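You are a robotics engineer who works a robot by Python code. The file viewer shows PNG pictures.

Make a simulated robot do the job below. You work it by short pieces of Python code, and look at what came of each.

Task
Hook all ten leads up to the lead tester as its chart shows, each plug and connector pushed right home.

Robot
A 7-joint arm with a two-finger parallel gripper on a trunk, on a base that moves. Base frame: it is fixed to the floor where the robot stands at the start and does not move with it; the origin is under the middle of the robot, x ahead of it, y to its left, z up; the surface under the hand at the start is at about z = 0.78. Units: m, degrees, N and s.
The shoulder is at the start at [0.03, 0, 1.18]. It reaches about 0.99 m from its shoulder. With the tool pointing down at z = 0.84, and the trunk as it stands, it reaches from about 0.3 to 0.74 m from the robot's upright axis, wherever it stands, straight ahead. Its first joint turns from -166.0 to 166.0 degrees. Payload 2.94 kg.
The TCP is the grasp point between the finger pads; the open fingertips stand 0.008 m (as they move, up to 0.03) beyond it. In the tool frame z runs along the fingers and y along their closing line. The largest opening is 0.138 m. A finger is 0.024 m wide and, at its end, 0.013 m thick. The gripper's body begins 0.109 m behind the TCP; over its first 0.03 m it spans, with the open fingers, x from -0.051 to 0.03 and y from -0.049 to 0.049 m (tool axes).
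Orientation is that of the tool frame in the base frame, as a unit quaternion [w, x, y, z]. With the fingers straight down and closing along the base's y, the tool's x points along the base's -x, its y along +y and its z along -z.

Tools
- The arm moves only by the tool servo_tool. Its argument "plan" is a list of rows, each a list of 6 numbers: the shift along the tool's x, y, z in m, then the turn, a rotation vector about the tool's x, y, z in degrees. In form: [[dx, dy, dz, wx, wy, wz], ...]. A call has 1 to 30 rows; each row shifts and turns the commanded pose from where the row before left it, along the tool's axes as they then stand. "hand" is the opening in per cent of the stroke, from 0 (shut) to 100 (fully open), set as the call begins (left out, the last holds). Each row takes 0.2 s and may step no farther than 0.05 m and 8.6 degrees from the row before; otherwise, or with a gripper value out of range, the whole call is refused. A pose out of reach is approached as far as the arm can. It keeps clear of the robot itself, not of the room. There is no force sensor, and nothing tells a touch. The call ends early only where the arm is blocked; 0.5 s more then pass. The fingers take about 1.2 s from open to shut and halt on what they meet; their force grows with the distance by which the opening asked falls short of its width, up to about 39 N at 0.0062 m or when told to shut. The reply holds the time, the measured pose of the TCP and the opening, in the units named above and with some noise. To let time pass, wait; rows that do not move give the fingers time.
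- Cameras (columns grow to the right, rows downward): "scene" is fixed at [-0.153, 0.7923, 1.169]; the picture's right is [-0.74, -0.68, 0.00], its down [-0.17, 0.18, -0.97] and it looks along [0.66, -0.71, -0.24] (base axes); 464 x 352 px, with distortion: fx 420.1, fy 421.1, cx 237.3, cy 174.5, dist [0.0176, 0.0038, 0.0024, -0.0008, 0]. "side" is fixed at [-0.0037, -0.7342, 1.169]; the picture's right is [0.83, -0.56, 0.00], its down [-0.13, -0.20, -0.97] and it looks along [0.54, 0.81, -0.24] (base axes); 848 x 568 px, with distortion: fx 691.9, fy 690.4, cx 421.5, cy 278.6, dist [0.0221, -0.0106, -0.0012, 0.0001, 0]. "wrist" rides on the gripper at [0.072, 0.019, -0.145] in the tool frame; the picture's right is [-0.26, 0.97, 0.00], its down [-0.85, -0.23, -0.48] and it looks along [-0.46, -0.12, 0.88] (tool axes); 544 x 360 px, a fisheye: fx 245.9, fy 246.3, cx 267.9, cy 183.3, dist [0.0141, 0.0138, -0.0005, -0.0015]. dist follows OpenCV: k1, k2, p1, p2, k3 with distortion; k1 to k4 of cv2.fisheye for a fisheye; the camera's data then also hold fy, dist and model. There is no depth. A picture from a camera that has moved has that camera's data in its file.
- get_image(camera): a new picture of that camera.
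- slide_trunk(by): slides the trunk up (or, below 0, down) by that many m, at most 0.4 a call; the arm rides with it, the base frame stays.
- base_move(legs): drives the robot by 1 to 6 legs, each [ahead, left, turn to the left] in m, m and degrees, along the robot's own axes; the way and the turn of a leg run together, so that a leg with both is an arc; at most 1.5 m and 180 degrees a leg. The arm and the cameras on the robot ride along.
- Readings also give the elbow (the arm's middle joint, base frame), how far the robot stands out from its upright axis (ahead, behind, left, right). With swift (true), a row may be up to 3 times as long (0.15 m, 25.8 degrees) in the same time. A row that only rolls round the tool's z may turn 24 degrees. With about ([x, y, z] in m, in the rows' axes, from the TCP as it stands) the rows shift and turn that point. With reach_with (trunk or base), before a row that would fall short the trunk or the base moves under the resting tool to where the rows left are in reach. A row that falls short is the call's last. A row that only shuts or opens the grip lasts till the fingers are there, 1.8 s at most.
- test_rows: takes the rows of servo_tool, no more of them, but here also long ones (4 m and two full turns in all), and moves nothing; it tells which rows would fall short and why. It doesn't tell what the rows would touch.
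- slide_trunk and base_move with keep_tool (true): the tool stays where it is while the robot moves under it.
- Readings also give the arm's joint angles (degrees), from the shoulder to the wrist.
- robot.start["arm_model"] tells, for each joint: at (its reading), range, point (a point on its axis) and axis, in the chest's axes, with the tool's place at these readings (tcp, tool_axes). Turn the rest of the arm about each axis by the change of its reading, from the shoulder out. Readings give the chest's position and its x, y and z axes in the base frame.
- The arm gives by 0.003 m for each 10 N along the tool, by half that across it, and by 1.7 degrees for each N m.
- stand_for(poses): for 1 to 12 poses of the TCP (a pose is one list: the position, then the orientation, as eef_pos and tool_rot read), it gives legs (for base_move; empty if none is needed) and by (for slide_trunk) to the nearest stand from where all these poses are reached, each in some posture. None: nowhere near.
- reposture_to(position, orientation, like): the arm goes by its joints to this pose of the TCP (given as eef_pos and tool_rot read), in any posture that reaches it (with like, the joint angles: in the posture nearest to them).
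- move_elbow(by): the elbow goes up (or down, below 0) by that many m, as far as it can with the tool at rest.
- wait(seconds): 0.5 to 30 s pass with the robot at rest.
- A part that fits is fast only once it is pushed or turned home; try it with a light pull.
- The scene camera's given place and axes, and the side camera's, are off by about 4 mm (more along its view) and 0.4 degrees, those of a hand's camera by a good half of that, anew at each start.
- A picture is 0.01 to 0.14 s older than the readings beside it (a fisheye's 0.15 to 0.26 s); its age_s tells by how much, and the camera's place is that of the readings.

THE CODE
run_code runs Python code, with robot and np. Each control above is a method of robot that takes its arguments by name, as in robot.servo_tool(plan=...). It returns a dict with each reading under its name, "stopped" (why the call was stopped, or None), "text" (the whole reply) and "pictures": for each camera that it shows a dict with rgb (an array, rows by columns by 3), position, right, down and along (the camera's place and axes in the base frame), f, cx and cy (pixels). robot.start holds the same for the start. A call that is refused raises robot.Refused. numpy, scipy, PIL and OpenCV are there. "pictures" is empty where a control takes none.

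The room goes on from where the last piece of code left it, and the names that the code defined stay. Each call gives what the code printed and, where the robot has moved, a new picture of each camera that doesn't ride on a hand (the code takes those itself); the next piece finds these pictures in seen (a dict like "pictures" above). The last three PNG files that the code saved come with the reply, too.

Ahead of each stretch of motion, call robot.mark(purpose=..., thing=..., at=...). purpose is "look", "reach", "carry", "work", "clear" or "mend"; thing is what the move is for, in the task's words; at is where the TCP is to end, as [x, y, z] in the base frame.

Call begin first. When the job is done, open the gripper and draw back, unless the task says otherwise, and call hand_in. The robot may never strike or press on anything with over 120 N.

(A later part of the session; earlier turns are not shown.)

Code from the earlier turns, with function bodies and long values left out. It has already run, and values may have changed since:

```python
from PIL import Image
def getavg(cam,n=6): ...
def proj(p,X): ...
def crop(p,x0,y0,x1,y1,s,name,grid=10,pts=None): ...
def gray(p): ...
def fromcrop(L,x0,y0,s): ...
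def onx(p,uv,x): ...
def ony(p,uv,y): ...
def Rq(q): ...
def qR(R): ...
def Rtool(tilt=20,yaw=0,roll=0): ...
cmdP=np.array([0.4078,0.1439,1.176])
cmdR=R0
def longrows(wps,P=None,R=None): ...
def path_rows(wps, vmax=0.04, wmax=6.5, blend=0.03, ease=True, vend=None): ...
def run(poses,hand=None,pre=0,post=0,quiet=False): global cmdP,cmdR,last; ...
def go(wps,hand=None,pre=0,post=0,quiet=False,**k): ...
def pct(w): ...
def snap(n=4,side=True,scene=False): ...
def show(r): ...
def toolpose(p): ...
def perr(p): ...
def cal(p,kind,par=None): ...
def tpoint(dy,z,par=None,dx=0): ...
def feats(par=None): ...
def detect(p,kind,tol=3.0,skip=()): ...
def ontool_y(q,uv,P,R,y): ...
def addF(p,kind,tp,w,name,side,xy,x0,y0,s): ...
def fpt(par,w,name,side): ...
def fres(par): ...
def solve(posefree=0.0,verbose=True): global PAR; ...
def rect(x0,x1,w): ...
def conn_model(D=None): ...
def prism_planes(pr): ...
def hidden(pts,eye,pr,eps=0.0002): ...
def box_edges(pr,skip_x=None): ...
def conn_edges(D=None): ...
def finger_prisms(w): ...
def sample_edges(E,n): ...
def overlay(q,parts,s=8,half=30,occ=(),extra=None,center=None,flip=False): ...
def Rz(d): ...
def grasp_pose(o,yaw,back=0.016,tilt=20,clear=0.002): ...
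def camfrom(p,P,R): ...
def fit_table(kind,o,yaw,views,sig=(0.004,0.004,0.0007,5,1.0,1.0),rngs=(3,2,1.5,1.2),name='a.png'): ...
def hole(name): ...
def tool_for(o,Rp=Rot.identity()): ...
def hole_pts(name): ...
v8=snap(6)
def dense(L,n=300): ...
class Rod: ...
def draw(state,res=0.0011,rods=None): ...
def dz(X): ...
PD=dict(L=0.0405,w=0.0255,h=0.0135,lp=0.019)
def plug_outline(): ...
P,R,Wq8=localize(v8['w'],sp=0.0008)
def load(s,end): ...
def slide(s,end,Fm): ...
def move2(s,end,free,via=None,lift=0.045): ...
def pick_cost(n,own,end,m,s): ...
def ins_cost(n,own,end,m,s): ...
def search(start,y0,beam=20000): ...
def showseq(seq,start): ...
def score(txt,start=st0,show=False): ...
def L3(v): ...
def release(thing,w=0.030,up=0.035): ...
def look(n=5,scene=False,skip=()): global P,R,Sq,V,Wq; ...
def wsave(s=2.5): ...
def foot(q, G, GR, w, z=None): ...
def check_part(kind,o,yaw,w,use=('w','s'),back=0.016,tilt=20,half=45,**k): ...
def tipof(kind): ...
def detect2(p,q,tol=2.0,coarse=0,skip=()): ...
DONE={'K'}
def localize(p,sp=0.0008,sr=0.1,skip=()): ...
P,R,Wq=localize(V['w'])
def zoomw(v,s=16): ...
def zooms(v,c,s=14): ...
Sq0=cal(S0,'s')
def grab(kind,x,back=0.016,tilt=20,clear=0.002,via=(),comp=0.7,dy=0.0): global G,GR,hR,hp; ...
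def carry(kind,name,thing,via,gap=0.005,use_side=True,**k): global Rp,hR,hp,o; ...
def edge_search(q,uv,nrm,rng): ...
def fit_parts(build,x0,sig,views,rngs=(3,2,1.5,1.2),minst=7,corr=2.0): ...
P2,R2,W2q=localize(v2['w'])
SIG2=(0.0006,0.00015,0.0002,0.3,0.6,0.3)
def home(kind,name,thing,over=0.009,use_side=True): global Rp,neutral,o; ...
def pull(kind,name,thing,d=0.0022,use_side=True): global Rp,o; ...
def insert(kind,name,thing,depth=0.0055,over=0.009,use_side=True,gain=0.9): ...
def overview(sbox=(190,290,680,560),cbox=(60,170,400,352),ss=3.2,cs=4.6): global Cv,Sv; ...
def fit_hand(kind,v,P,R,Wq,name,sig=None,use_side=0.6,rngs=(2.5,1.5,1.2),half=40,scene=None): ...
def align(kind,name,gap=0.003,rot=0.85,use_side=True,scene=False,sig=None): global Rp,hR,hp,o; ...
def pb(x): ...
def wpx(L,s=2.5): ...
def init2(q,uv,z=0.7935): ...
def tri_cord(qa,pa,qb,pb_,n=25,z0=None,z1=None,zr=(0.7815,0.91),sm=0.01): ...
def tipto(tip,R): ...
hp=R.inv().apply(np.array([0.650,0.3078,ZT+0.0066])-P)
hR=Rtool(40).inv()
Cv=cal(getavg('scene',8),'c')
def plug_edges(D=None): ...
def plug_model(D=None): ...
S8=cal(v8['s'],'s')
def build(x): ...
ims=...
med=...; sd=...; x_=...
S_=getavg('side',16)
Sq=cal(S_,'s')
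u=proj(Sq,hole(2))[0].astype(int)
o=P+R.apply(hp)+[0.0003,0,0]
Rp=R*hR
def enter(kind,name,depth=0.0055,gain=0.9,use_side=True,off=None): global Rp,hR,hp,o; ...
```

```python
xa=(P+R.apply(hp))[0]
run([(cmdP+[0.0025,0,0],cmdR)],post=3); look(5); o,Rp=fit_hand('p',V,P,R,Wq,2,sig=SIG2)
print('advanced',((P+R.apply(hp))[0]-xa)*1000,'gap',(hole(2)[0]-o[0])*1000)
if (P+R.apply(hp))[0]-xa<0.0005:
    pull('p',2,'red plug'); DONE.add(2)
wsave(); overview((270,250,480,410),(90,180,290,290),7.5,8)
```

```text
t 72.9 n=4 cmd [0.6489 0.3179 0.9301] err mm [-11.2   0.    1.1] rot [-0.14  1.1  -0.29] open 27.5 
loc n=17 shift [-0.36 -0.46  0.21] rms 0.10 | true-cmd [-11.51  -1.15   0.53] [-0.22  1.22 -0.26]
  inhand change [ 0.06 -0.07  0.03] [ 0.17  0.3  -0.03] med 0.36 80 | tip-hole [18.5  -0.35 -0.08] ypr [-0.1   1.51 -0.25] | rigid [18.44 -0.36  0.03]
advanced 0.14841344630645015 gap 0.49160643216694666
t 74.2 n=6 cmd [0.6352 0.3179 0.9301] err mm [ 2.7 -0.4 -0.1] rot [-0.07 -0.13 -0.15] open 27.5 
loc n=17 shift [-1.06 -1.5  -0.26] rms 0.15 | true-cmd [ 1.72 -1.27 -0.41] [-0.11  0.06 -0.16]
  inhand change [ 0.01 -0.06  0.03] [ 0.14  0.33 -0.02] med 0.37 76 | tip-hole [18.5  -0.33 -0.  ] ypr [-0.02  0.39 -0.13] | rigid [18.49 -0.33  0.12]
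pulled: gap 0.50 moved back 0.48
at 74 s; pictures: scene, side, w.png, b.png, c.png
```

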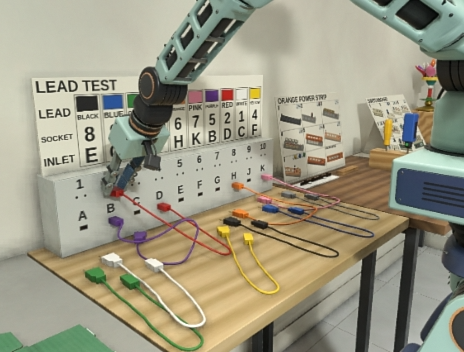

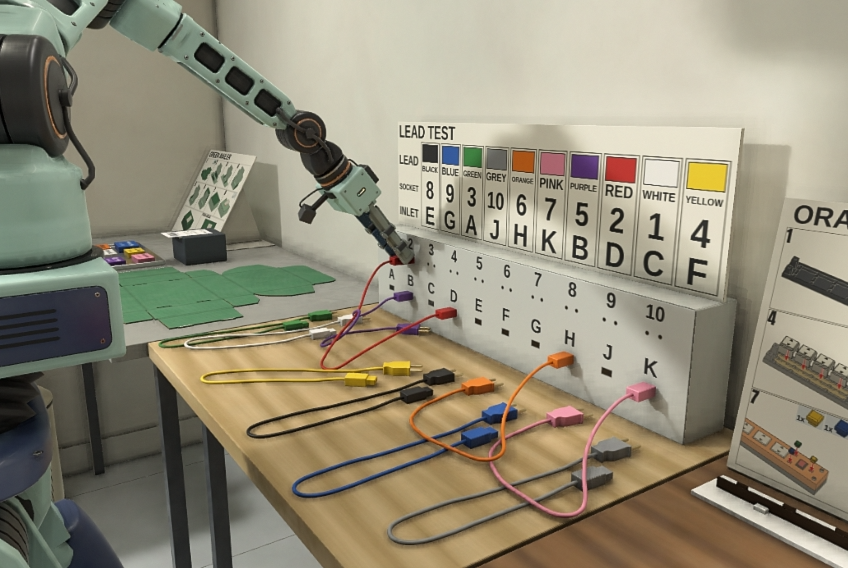

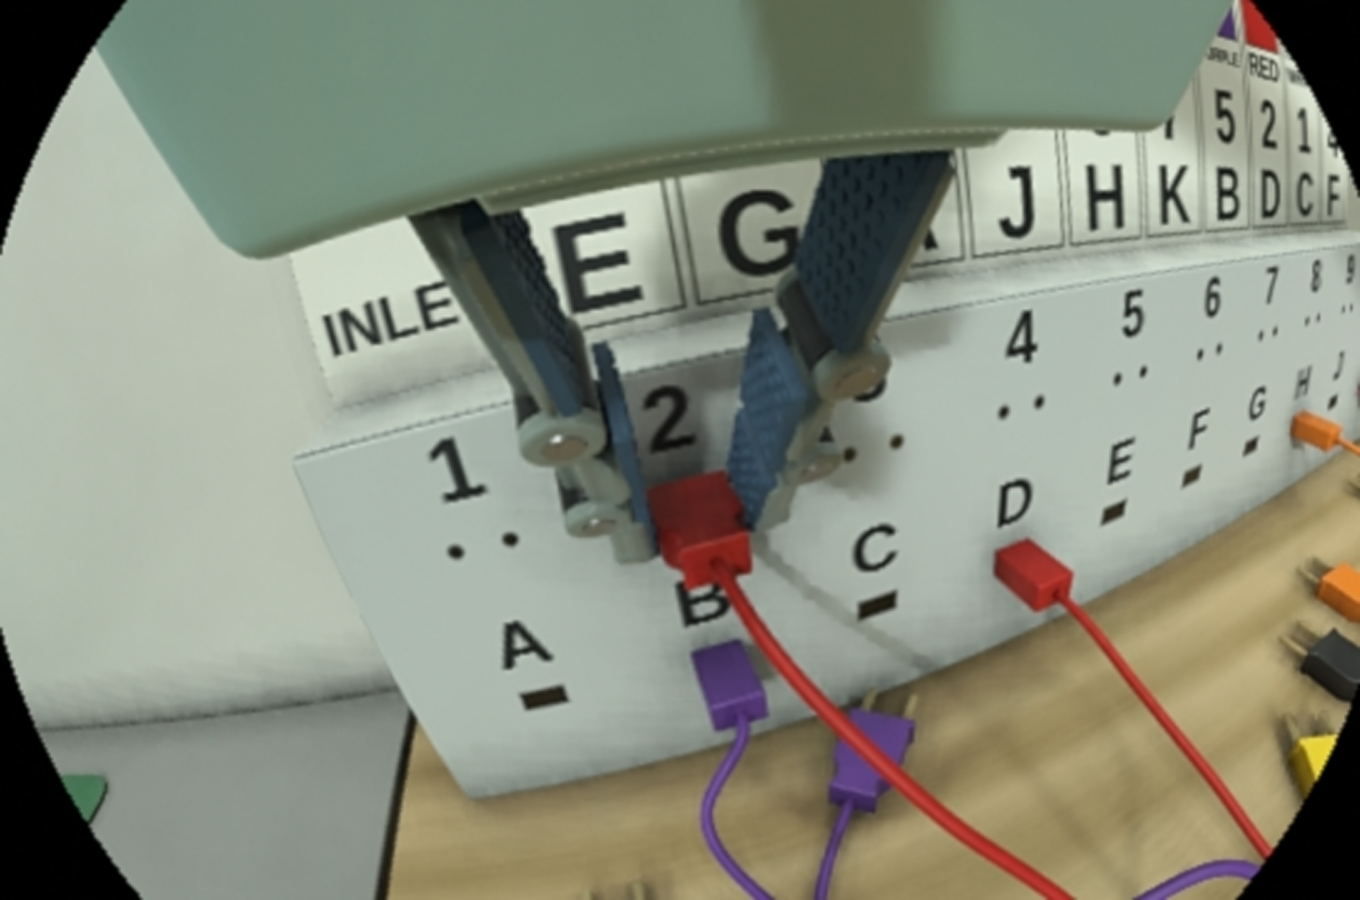

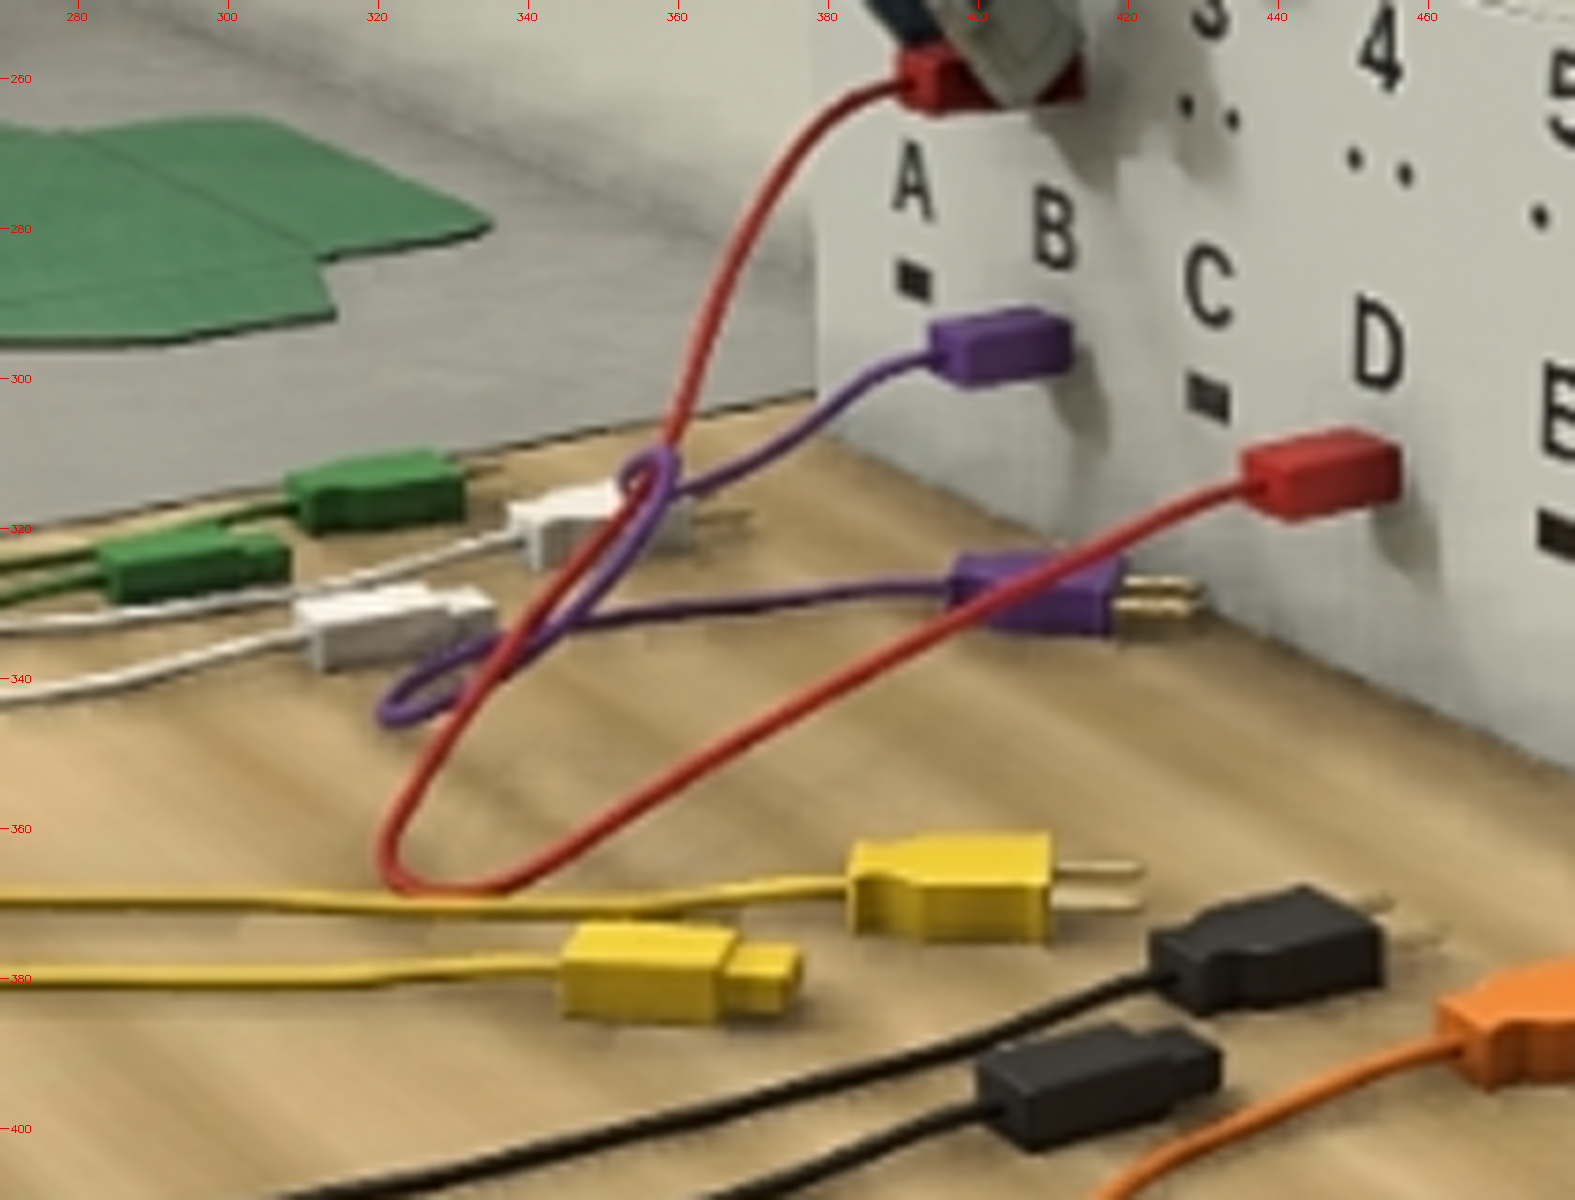

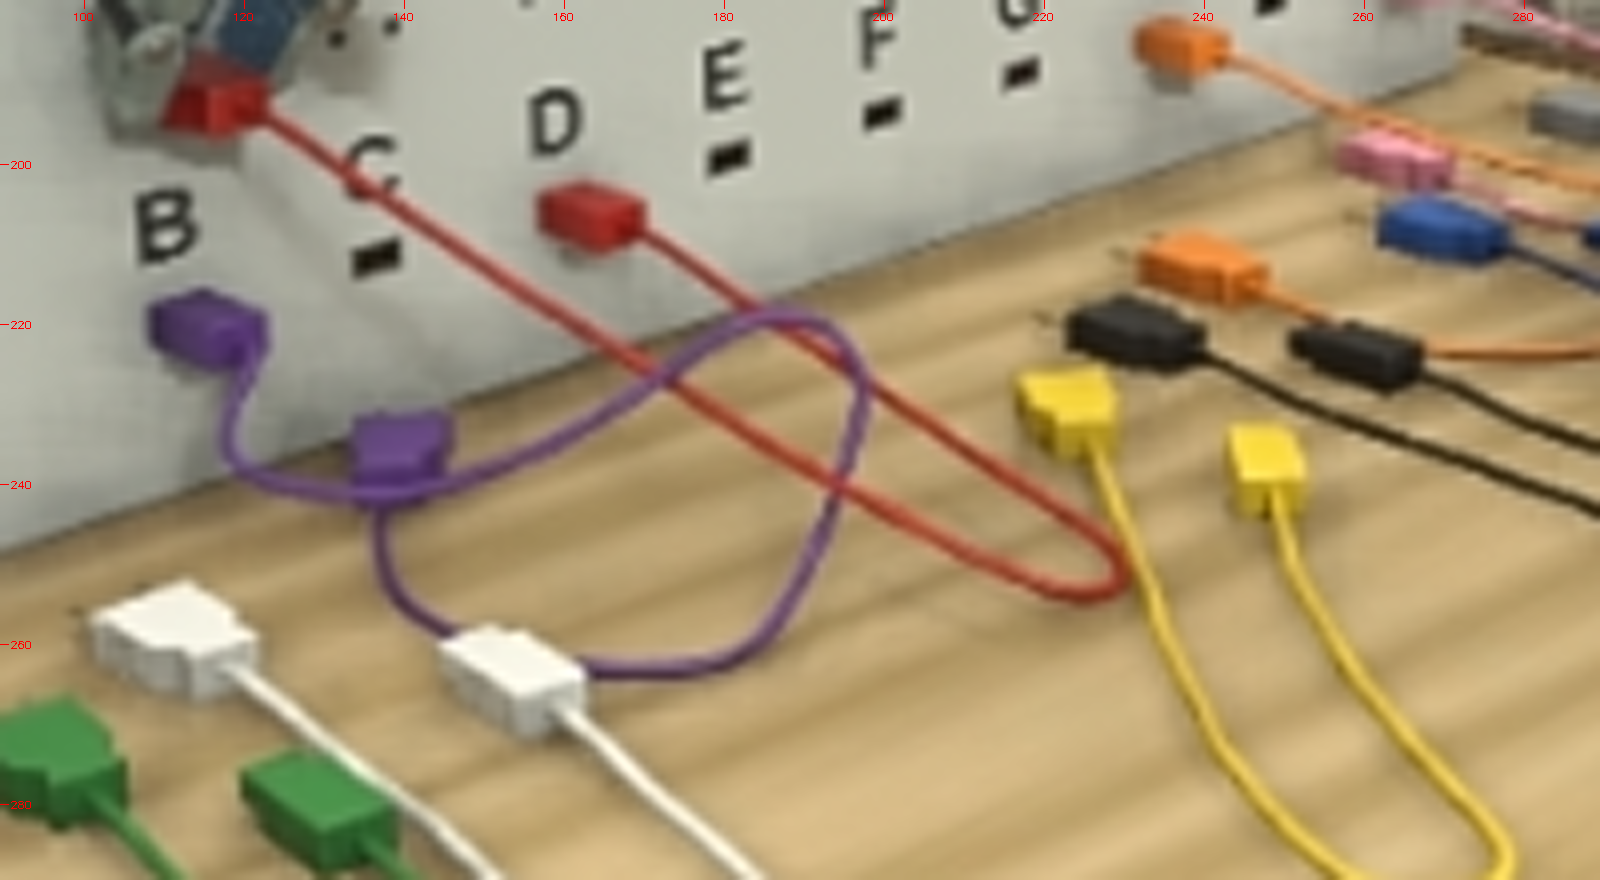

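```python
o_,y_=init2(Sv,fromcrop([(1050,850),(853,860)],270,250,7.5))
x=fit_table('p',o_,y_,[(Sv,[],1),(Cv,[],1)],rngs=(3,2,1.5,1.2),name='b.png')
release('red plug',w=0.038)
G,GR=grasp_pose(x[:2],x[3],0.0165,20)
robot.mark(purpose='reach',thing='yellow plug',at=L3(G))
go([(np.array([0.56,0.22,0.955]),Rtool(30,-12)),(G+[0,0.004,0.08],GR),(G+[0,0,0.028],GR)],post=3)
look(scene=True); x=check_part('p',x[:2],x[3],0.038,use=('w','s'),back=0.0165); wsave()
```

```text
part [0.5304 0.1016 0.786 ] yaw,pitch,roll [-32.5  -0.5   1. ] med 0.20 214
t 75.9 n=4 cmd [0.6127 0.3179 0.9569] err mm [ 0.8 -2.   1. ] rot [-0.07 -0.13 -0.15] open 37.9 
t 78.5 n=13 cmd [0.5079 0.1159 0.842 ] err mm [ 0.4 -0.8  0.3] rot [-0.19  0.03  0.13] open 37.9 
loc n=5 shift [-0.53 -0.    0.38] rms 0.11 | true-cmd [-0.23  0.61  0.15] [-0.35  0.04  0.14]
part [0.5297 0.1005 0.7863] yaw,pitch,roll [-34.2  -0.8   0.3] med 0.24 208
at 79 s; pictures: scene, side, b.png, a.png, w.png
```

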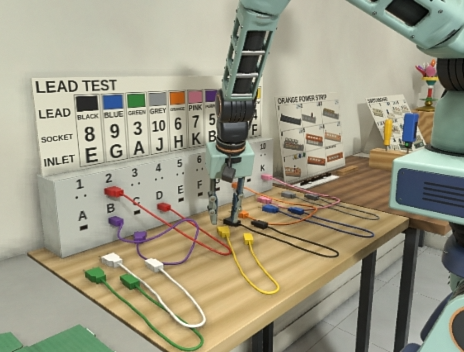

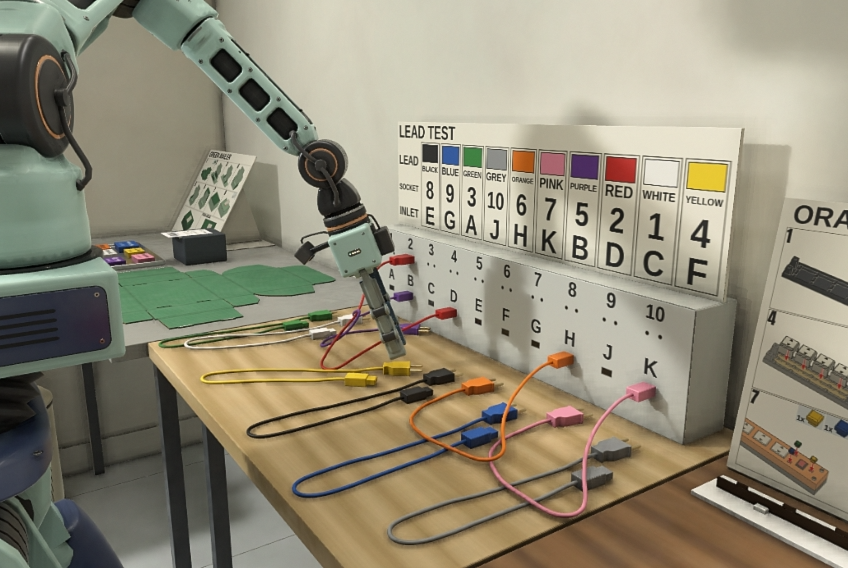

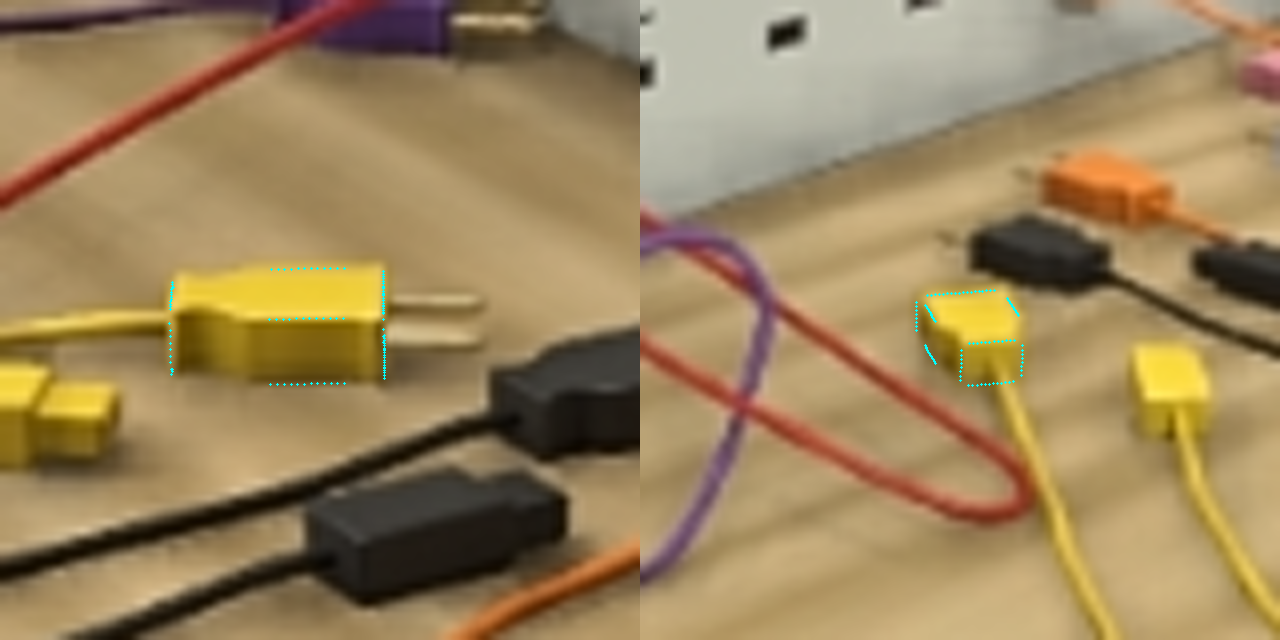

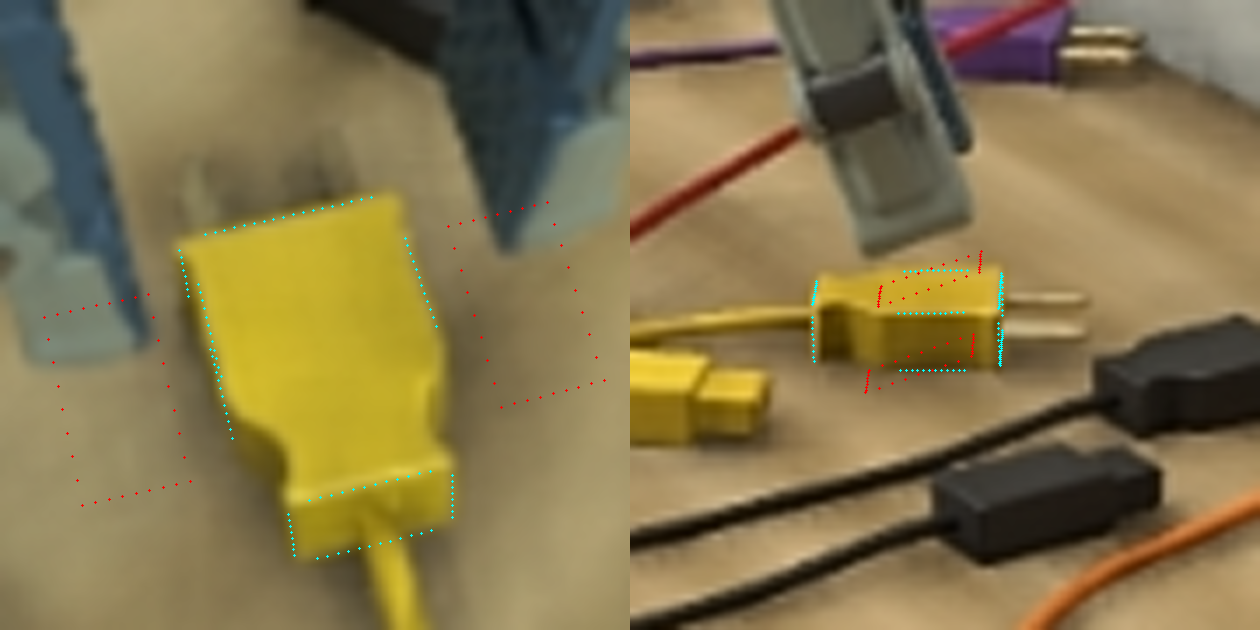

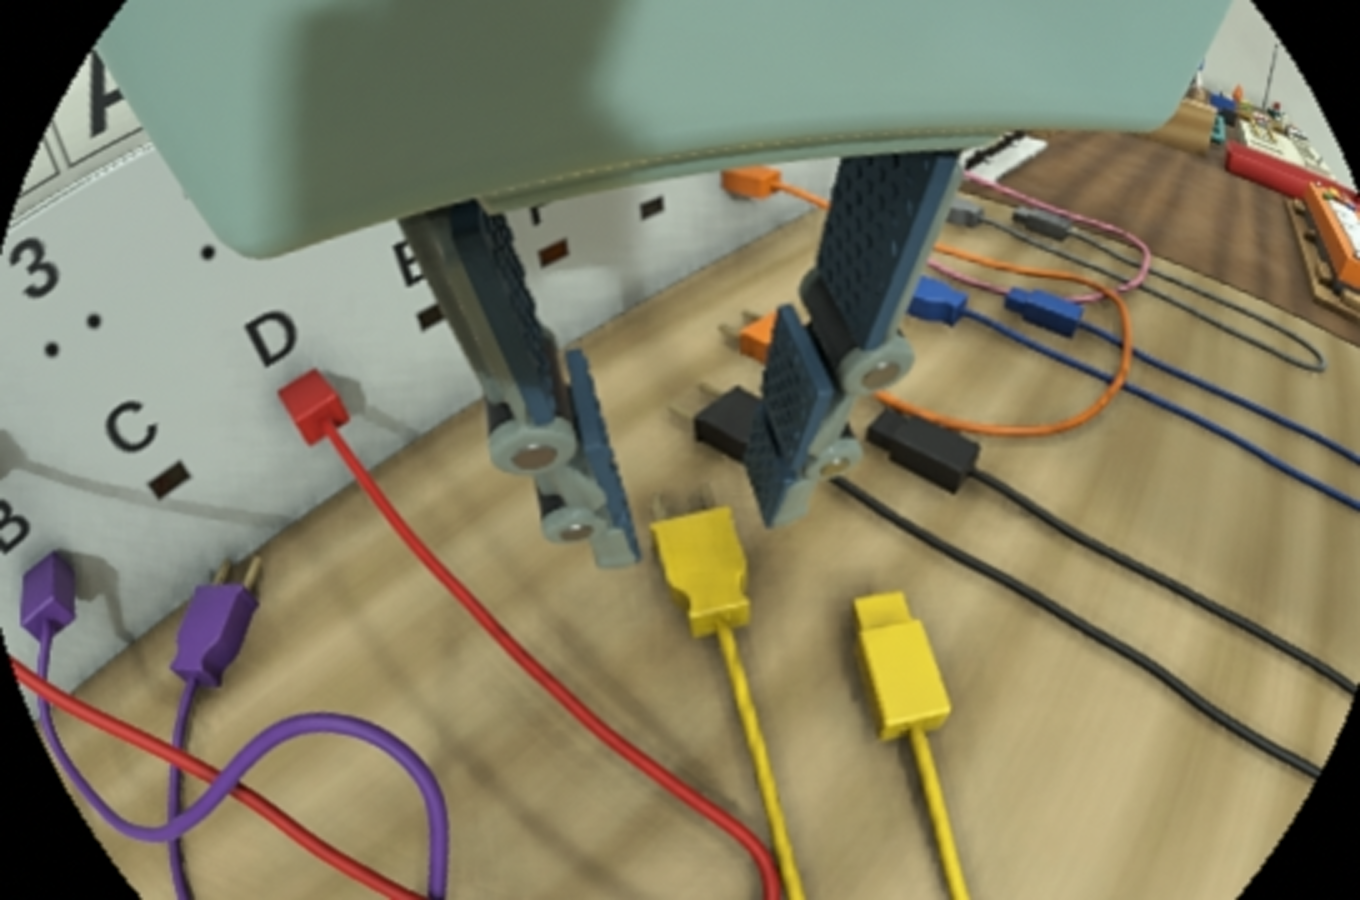

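```python
grab('p',x,back=0.0165,clear=0.0017)
carry('p',4,'yellow plug to socket 4',lambda Tp,TR:[(cmdP+[0.012,0,0.05],cmdR),(np.array([0.565,0.165,Tp[2]-0.008]),Rtool(20,-6))],vmax=0.035)
```

```text
t 79.7 n=4 cmd [0.5079 0.1151 0.8136] err mm [-0.1 -1.5  0.5] rot [0.1  0.34 0.04] open 37.9 
t 80.4 n=1 cmd [0.5079 0.1151 0.8136] err mm [-0.1 -1.5  0.5] rot [0.1  0.34 0.04] open 27.7 
loc n=2 shift [ 0.15 -0.31 -0.53] rms 0.03 | true-cmd [-0.76 -1.21  0.78] [-0.05  0.36 -0.1 ]
hp [-0.0152  0.      0.0352]
t 83.3 n=14 cmd [0.62   0.1808 0.9321] err mm [ 0.4 -1.3 -0.1] rot [ 0.09 -0.04  0.13] open 27.7 
loc n=16 shift [-0.84 -1.24 -0.34] rms 0.07 | true-cmd [-0.3  -0.93 -0.64] [0.07 0.08 0.15]
  inhand change [0.58 0.02 0.04] [-0.26  0.51  0.01] med 0.25 108 | tip-hole [-4.76 -0.88 -0.9 ] ypr [-0.11  0.59  0.07] | rigid [-5.34 -0.78 -0.7 ]
at 83 s; pictures: scene, side, a.png, w.png
```

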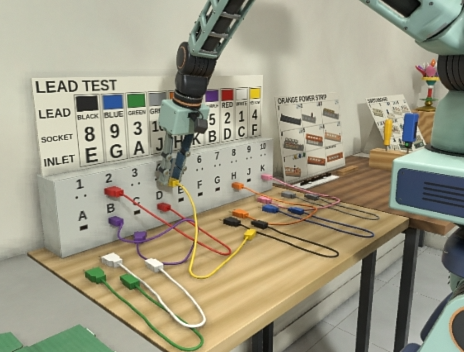

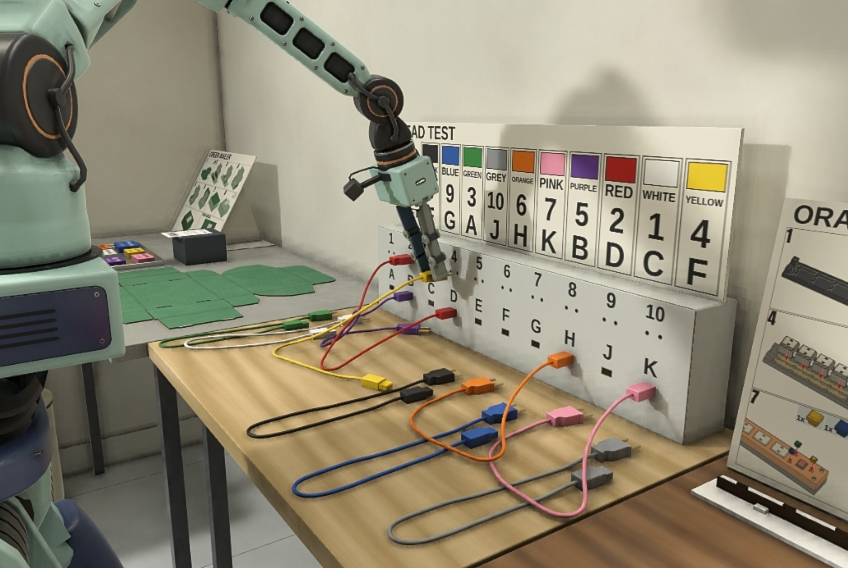

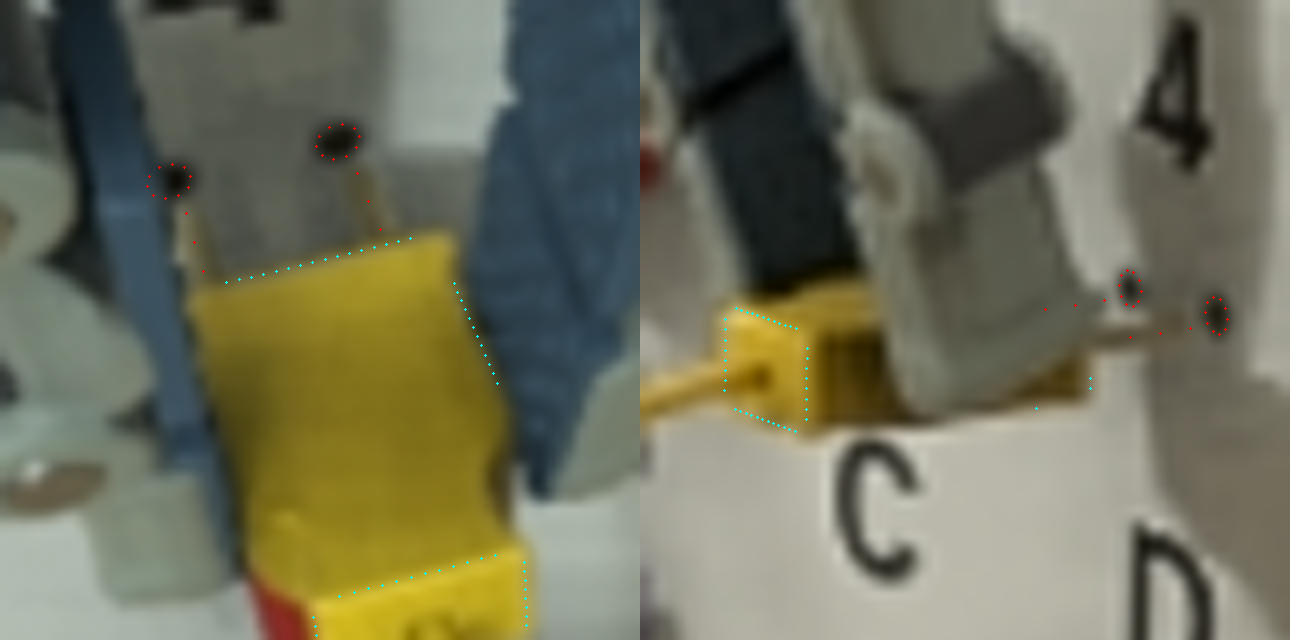

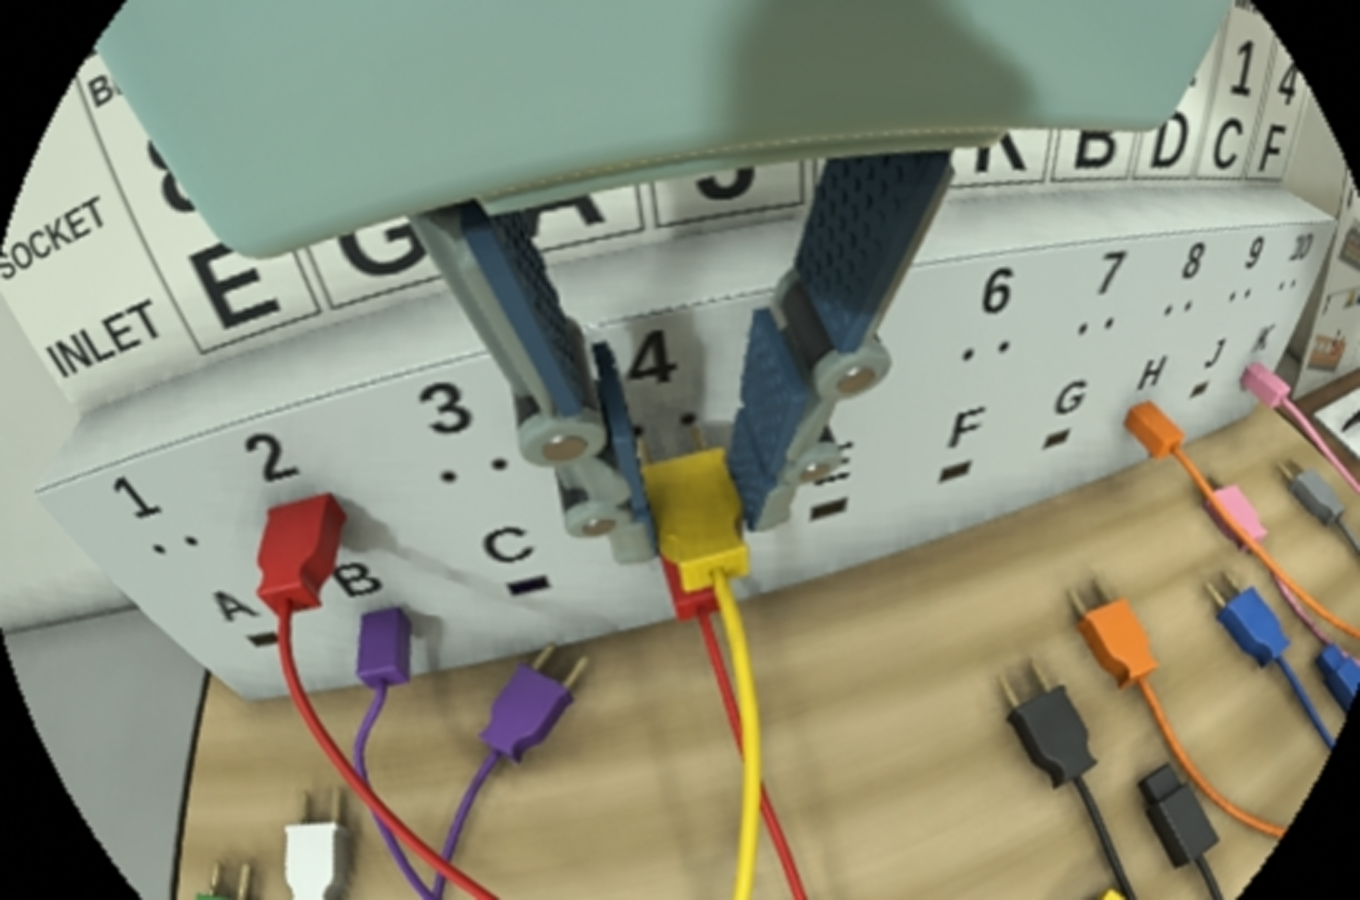

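```python
insert('p',4,'yellow plug',depth=0.005,over=0.0095)
overview((250,290,520,440),(120,190,340,310),6,7)
```

```text
t 85.0 n=8 cmd [0.6297 0.1817 0.9329] err mm [ 1.6 -1.6 -0.6] rot [0.19 0.08 0.27] open 27.7 
loc n=15 shift [-0.22  0.78 -0.69] rms 0.03 | true-cmd [-0.32 -0.79 -0.69] [-0.    0.18  0.04]
  inhand change [-0.06 -0.    0.01] [-0.07  0.14 -0.  ] med 0.25 109 | tip-hole [ 4.87 -0.01 -0.28] ypr [-0.3   0.83  0.  ] | rigid [ 4.93  0.02 -0.22]
t 86.9 n=9 cmd [0.6529 0.1817 0.9329] err mm [-7.6 -0.9  0.6] rot [ 0.02  1.   -0.11] open 27.7 
loc n=16 shift [-0.64 -0.24  0.42] rms 0.03 | true-cmd [-8.86 -0.74 -0.09] [-0.02  1.04 -0.04]
  inhand change [-0.06 -0.02  0.  ] [ 0.01  0.08 -0.02] med 0.30 90 | tip-hole [19.06 -0.02 -0.34] ypr [-0.28  1.62 -0.04] | rigid [19.12 -0.   -0.31]
pressed: gap -0.07
t 88.2 n=6 cmd [0.6418 0.1817 0.9329] err mm [ 2.7 -0.8 -0.2] rot [ 0.02 -0.04 -0.11] open 27.7 
loc n=16 shift [-1.15  0.34  0.08] rms 0.03 | true-cmd [ 1.6  -0.8  -0.88] [ 0.05 -0.16 -0.  ]
  inhand change [-0.04 -0.04  0.  ] [ 0.09  0.1  -0.02] med 0.28 90 | tip-hole [19.08  0.   -0.18] ypr [-0.18  0.45  0.04] | rigid [19.12  0.01 -0.14]
pulled: gap -0.08 moved back 0.60
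at 88 s; pictures: scene, side, w.png, b.png, c.png
```

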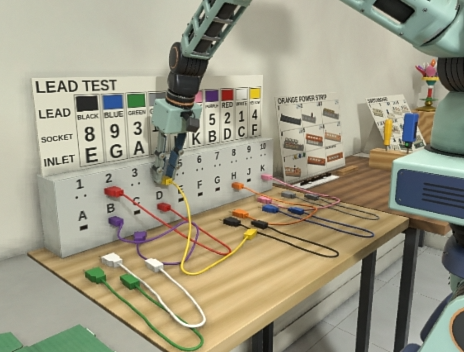

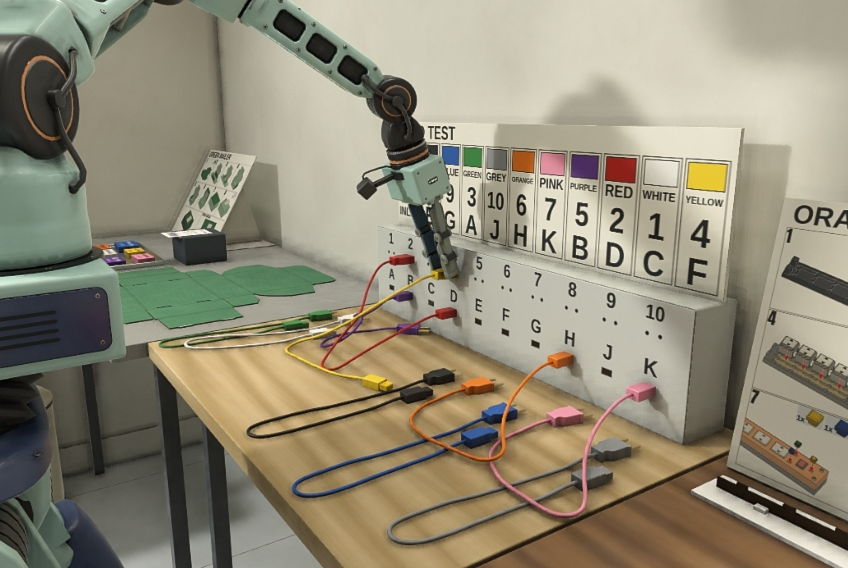

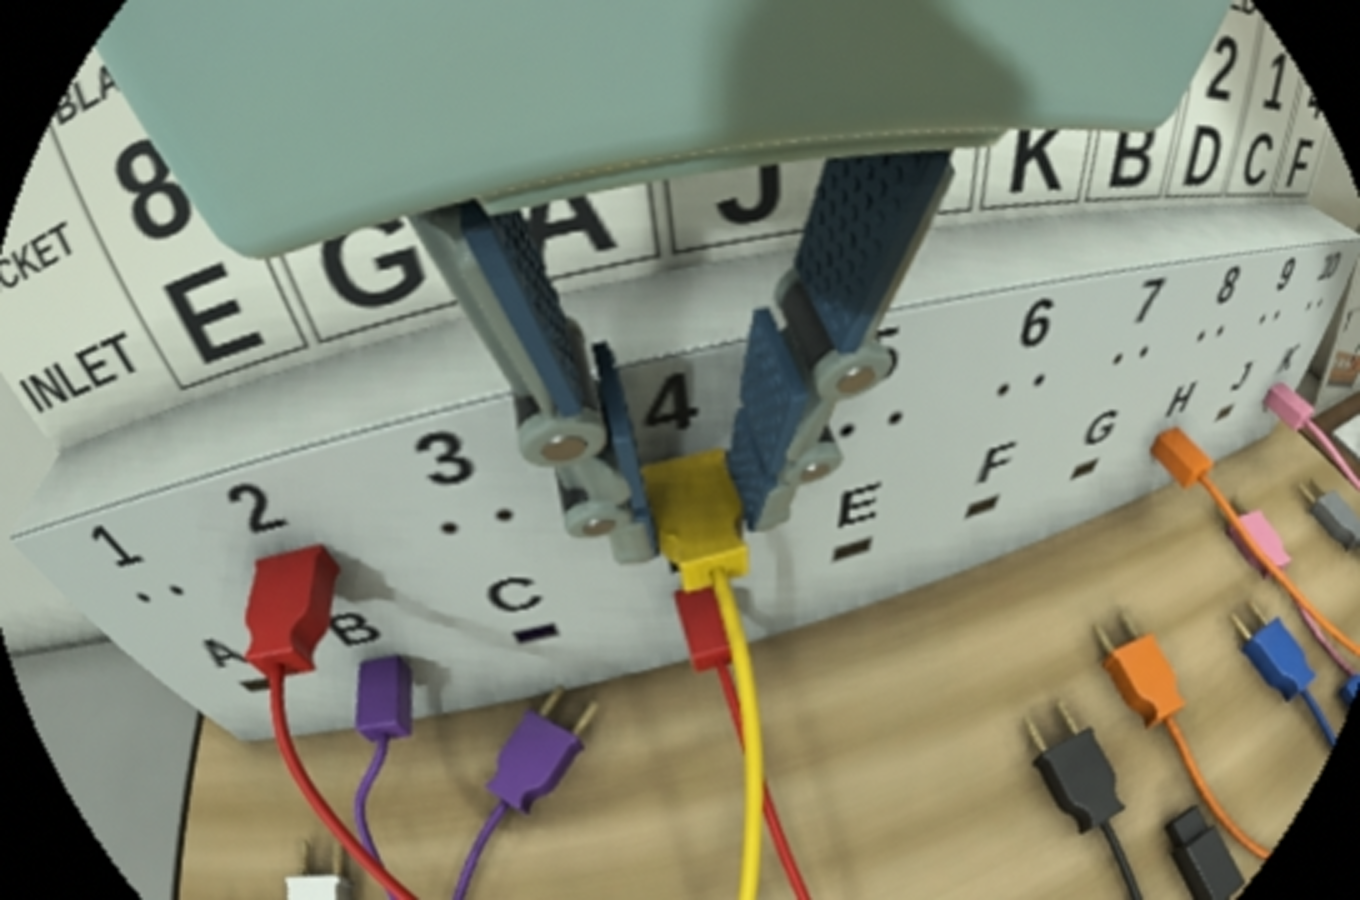

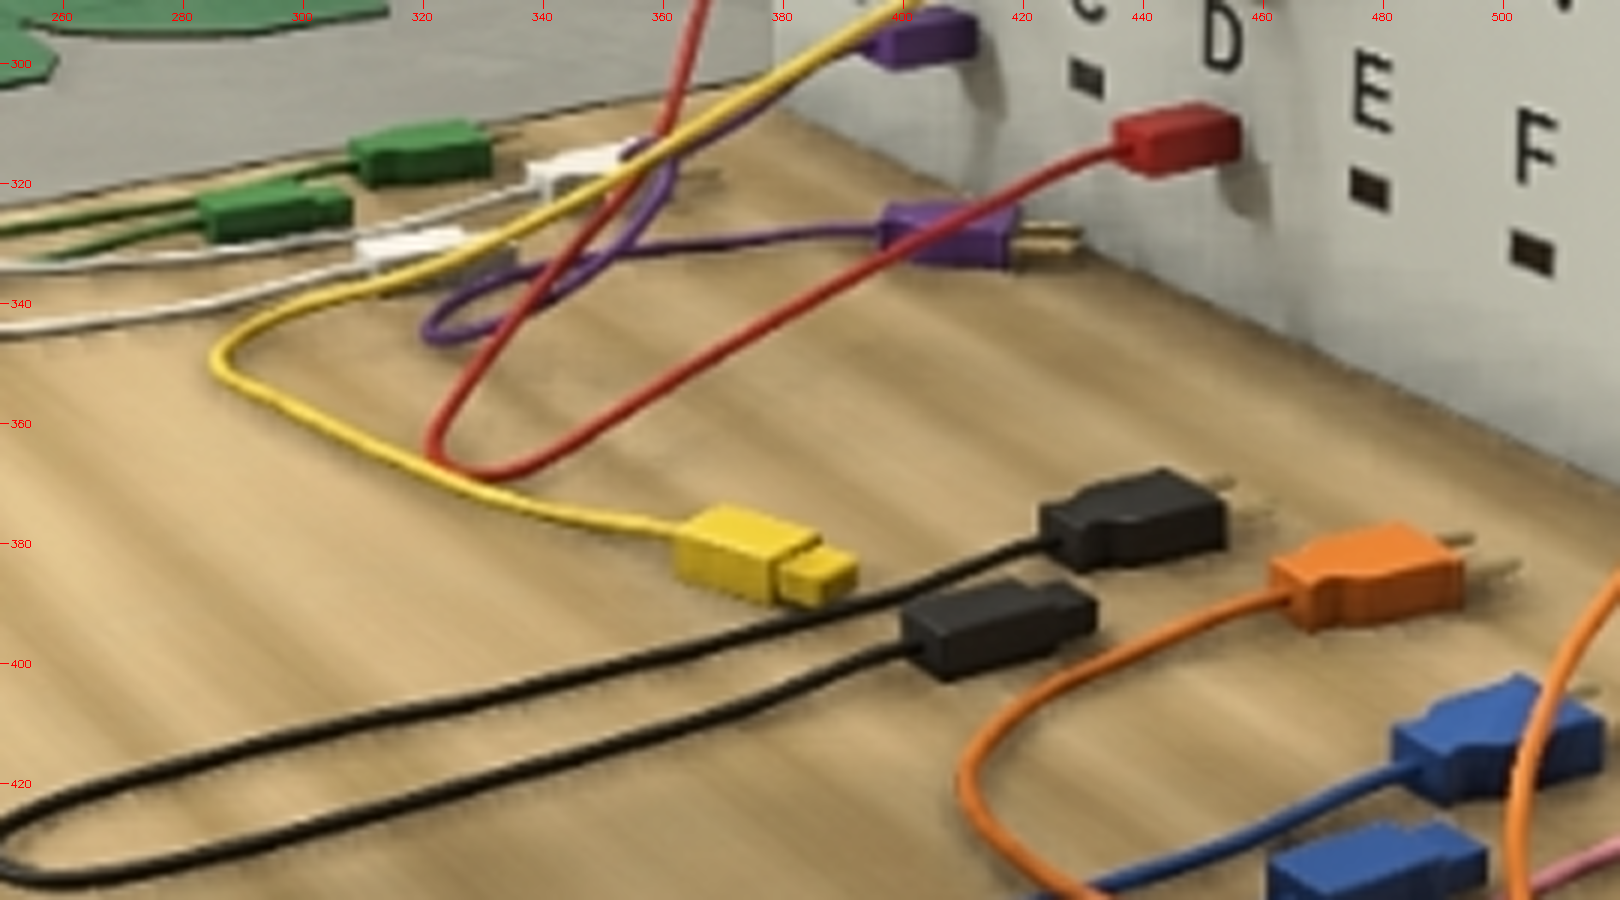

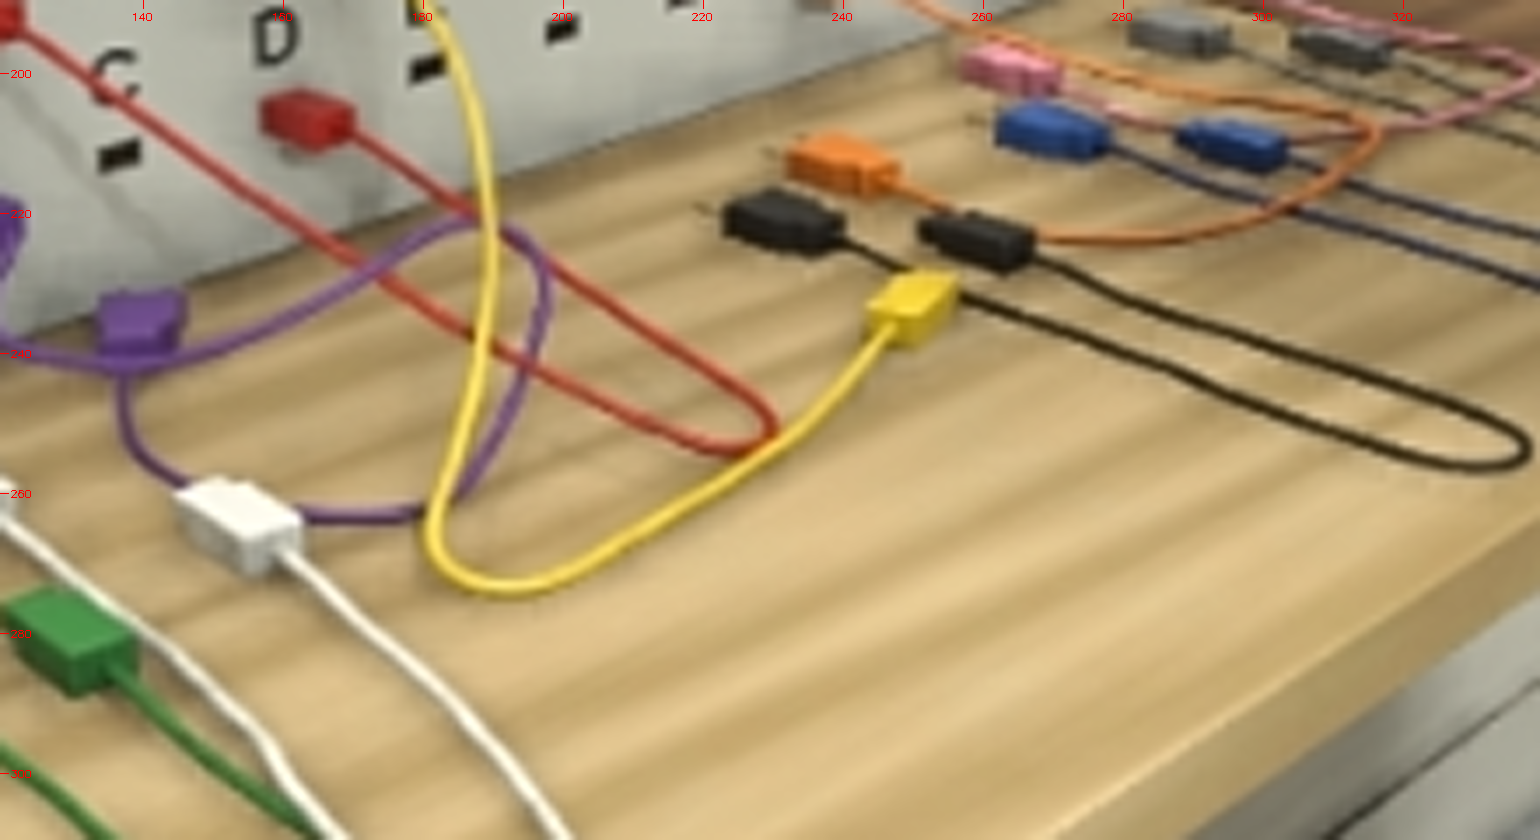

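```python
o_,y_=init2(Sv,fromcrop([(797,552),(700,522)],250,290,6),0.793); print(o_,y_)
x=fit_table('c',o_,y_,[(Sv,[],1),(Cv,[],1)],rngs=(3,2,1.5,1.2),sig=(0.004,0.004,0.0005,10,2,2),name='b.png')
G,GR=grasp_pose(x[:2],x[3])
wps=[(np.array([0.545,0.135,0.95]),Rtool(20,-22)),(G+[0.005,0.003,0.08],GR),(G+[0,0,0.028],GR)]
print(robot.test_rows(plan=longrows(wps+[(G,GR)]))['text'])
```

```text
[0.4597 0.0626] -71.7229810903093
part [0.462  0.0673 0.7862] yaw,pitch,roll [-70.   -0.3   1.9] med 0.23 308
every row is in reach
at 88 s; pictures: scene, side, b.png
```

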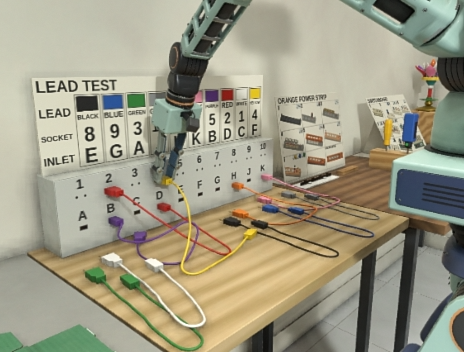

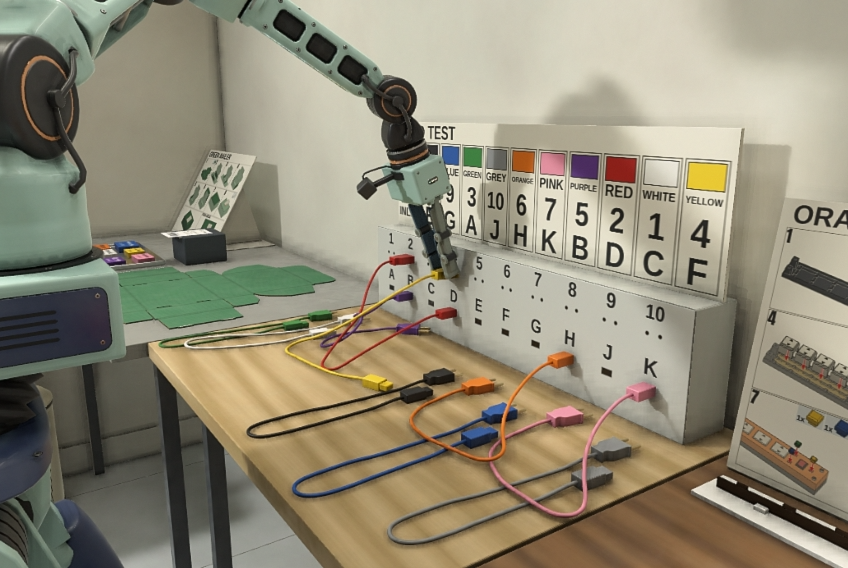

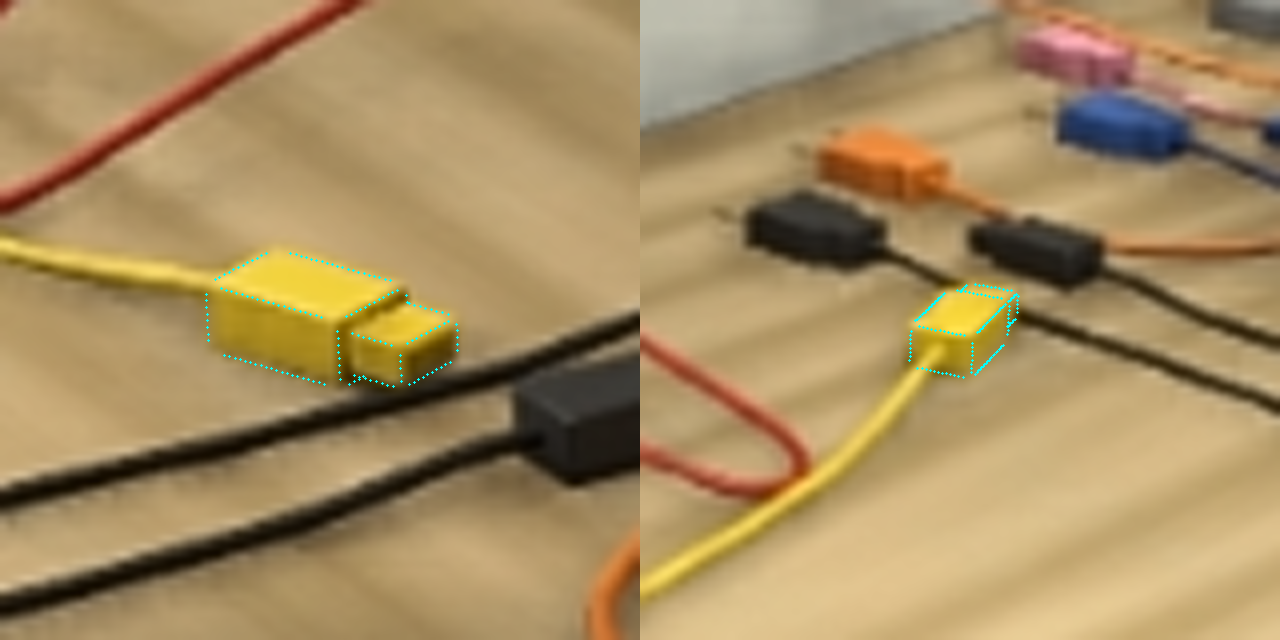

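```python
release('yellow plug',w=0.036)
robot.mark(purpose='reach',thing='yellow connector',at=L3(G))
go(wps,hand=pct(0.030),post=3)
look(scene=True); x=check_part('c',x[:2],x[3],0.03); wsave()
print(x)
```

```text
t 89.7 n=4 cmd [0.6299 0.1817 0.9658] err mm [-0.1  0.2  0.3] rot [ 0.02 -0.15 -0.11] open 35.4 
t 93.2 n=17 cmd [0.4531 0.0919 0.842 ] err mm [-2.2 -0.   0.3] rot [-0.12  0.13  0.06] open 29.6 
loc n=6 shift [-0.88 -0.55 -0.29] rms 0.17 | true-cmd [-2.35  0.4   0.55] [-0.06  0.11 -0.07]
part [0.4618 0.0677 0.7858] yaw,pitch,roll [-70.2  -0.2   0.1] med 0.29 294
[  0.4618   0.0677   0.7858 -70.1988  -0.1791   0.1179]
at 93 s; pictures: scene, side, a.png, w.png
```

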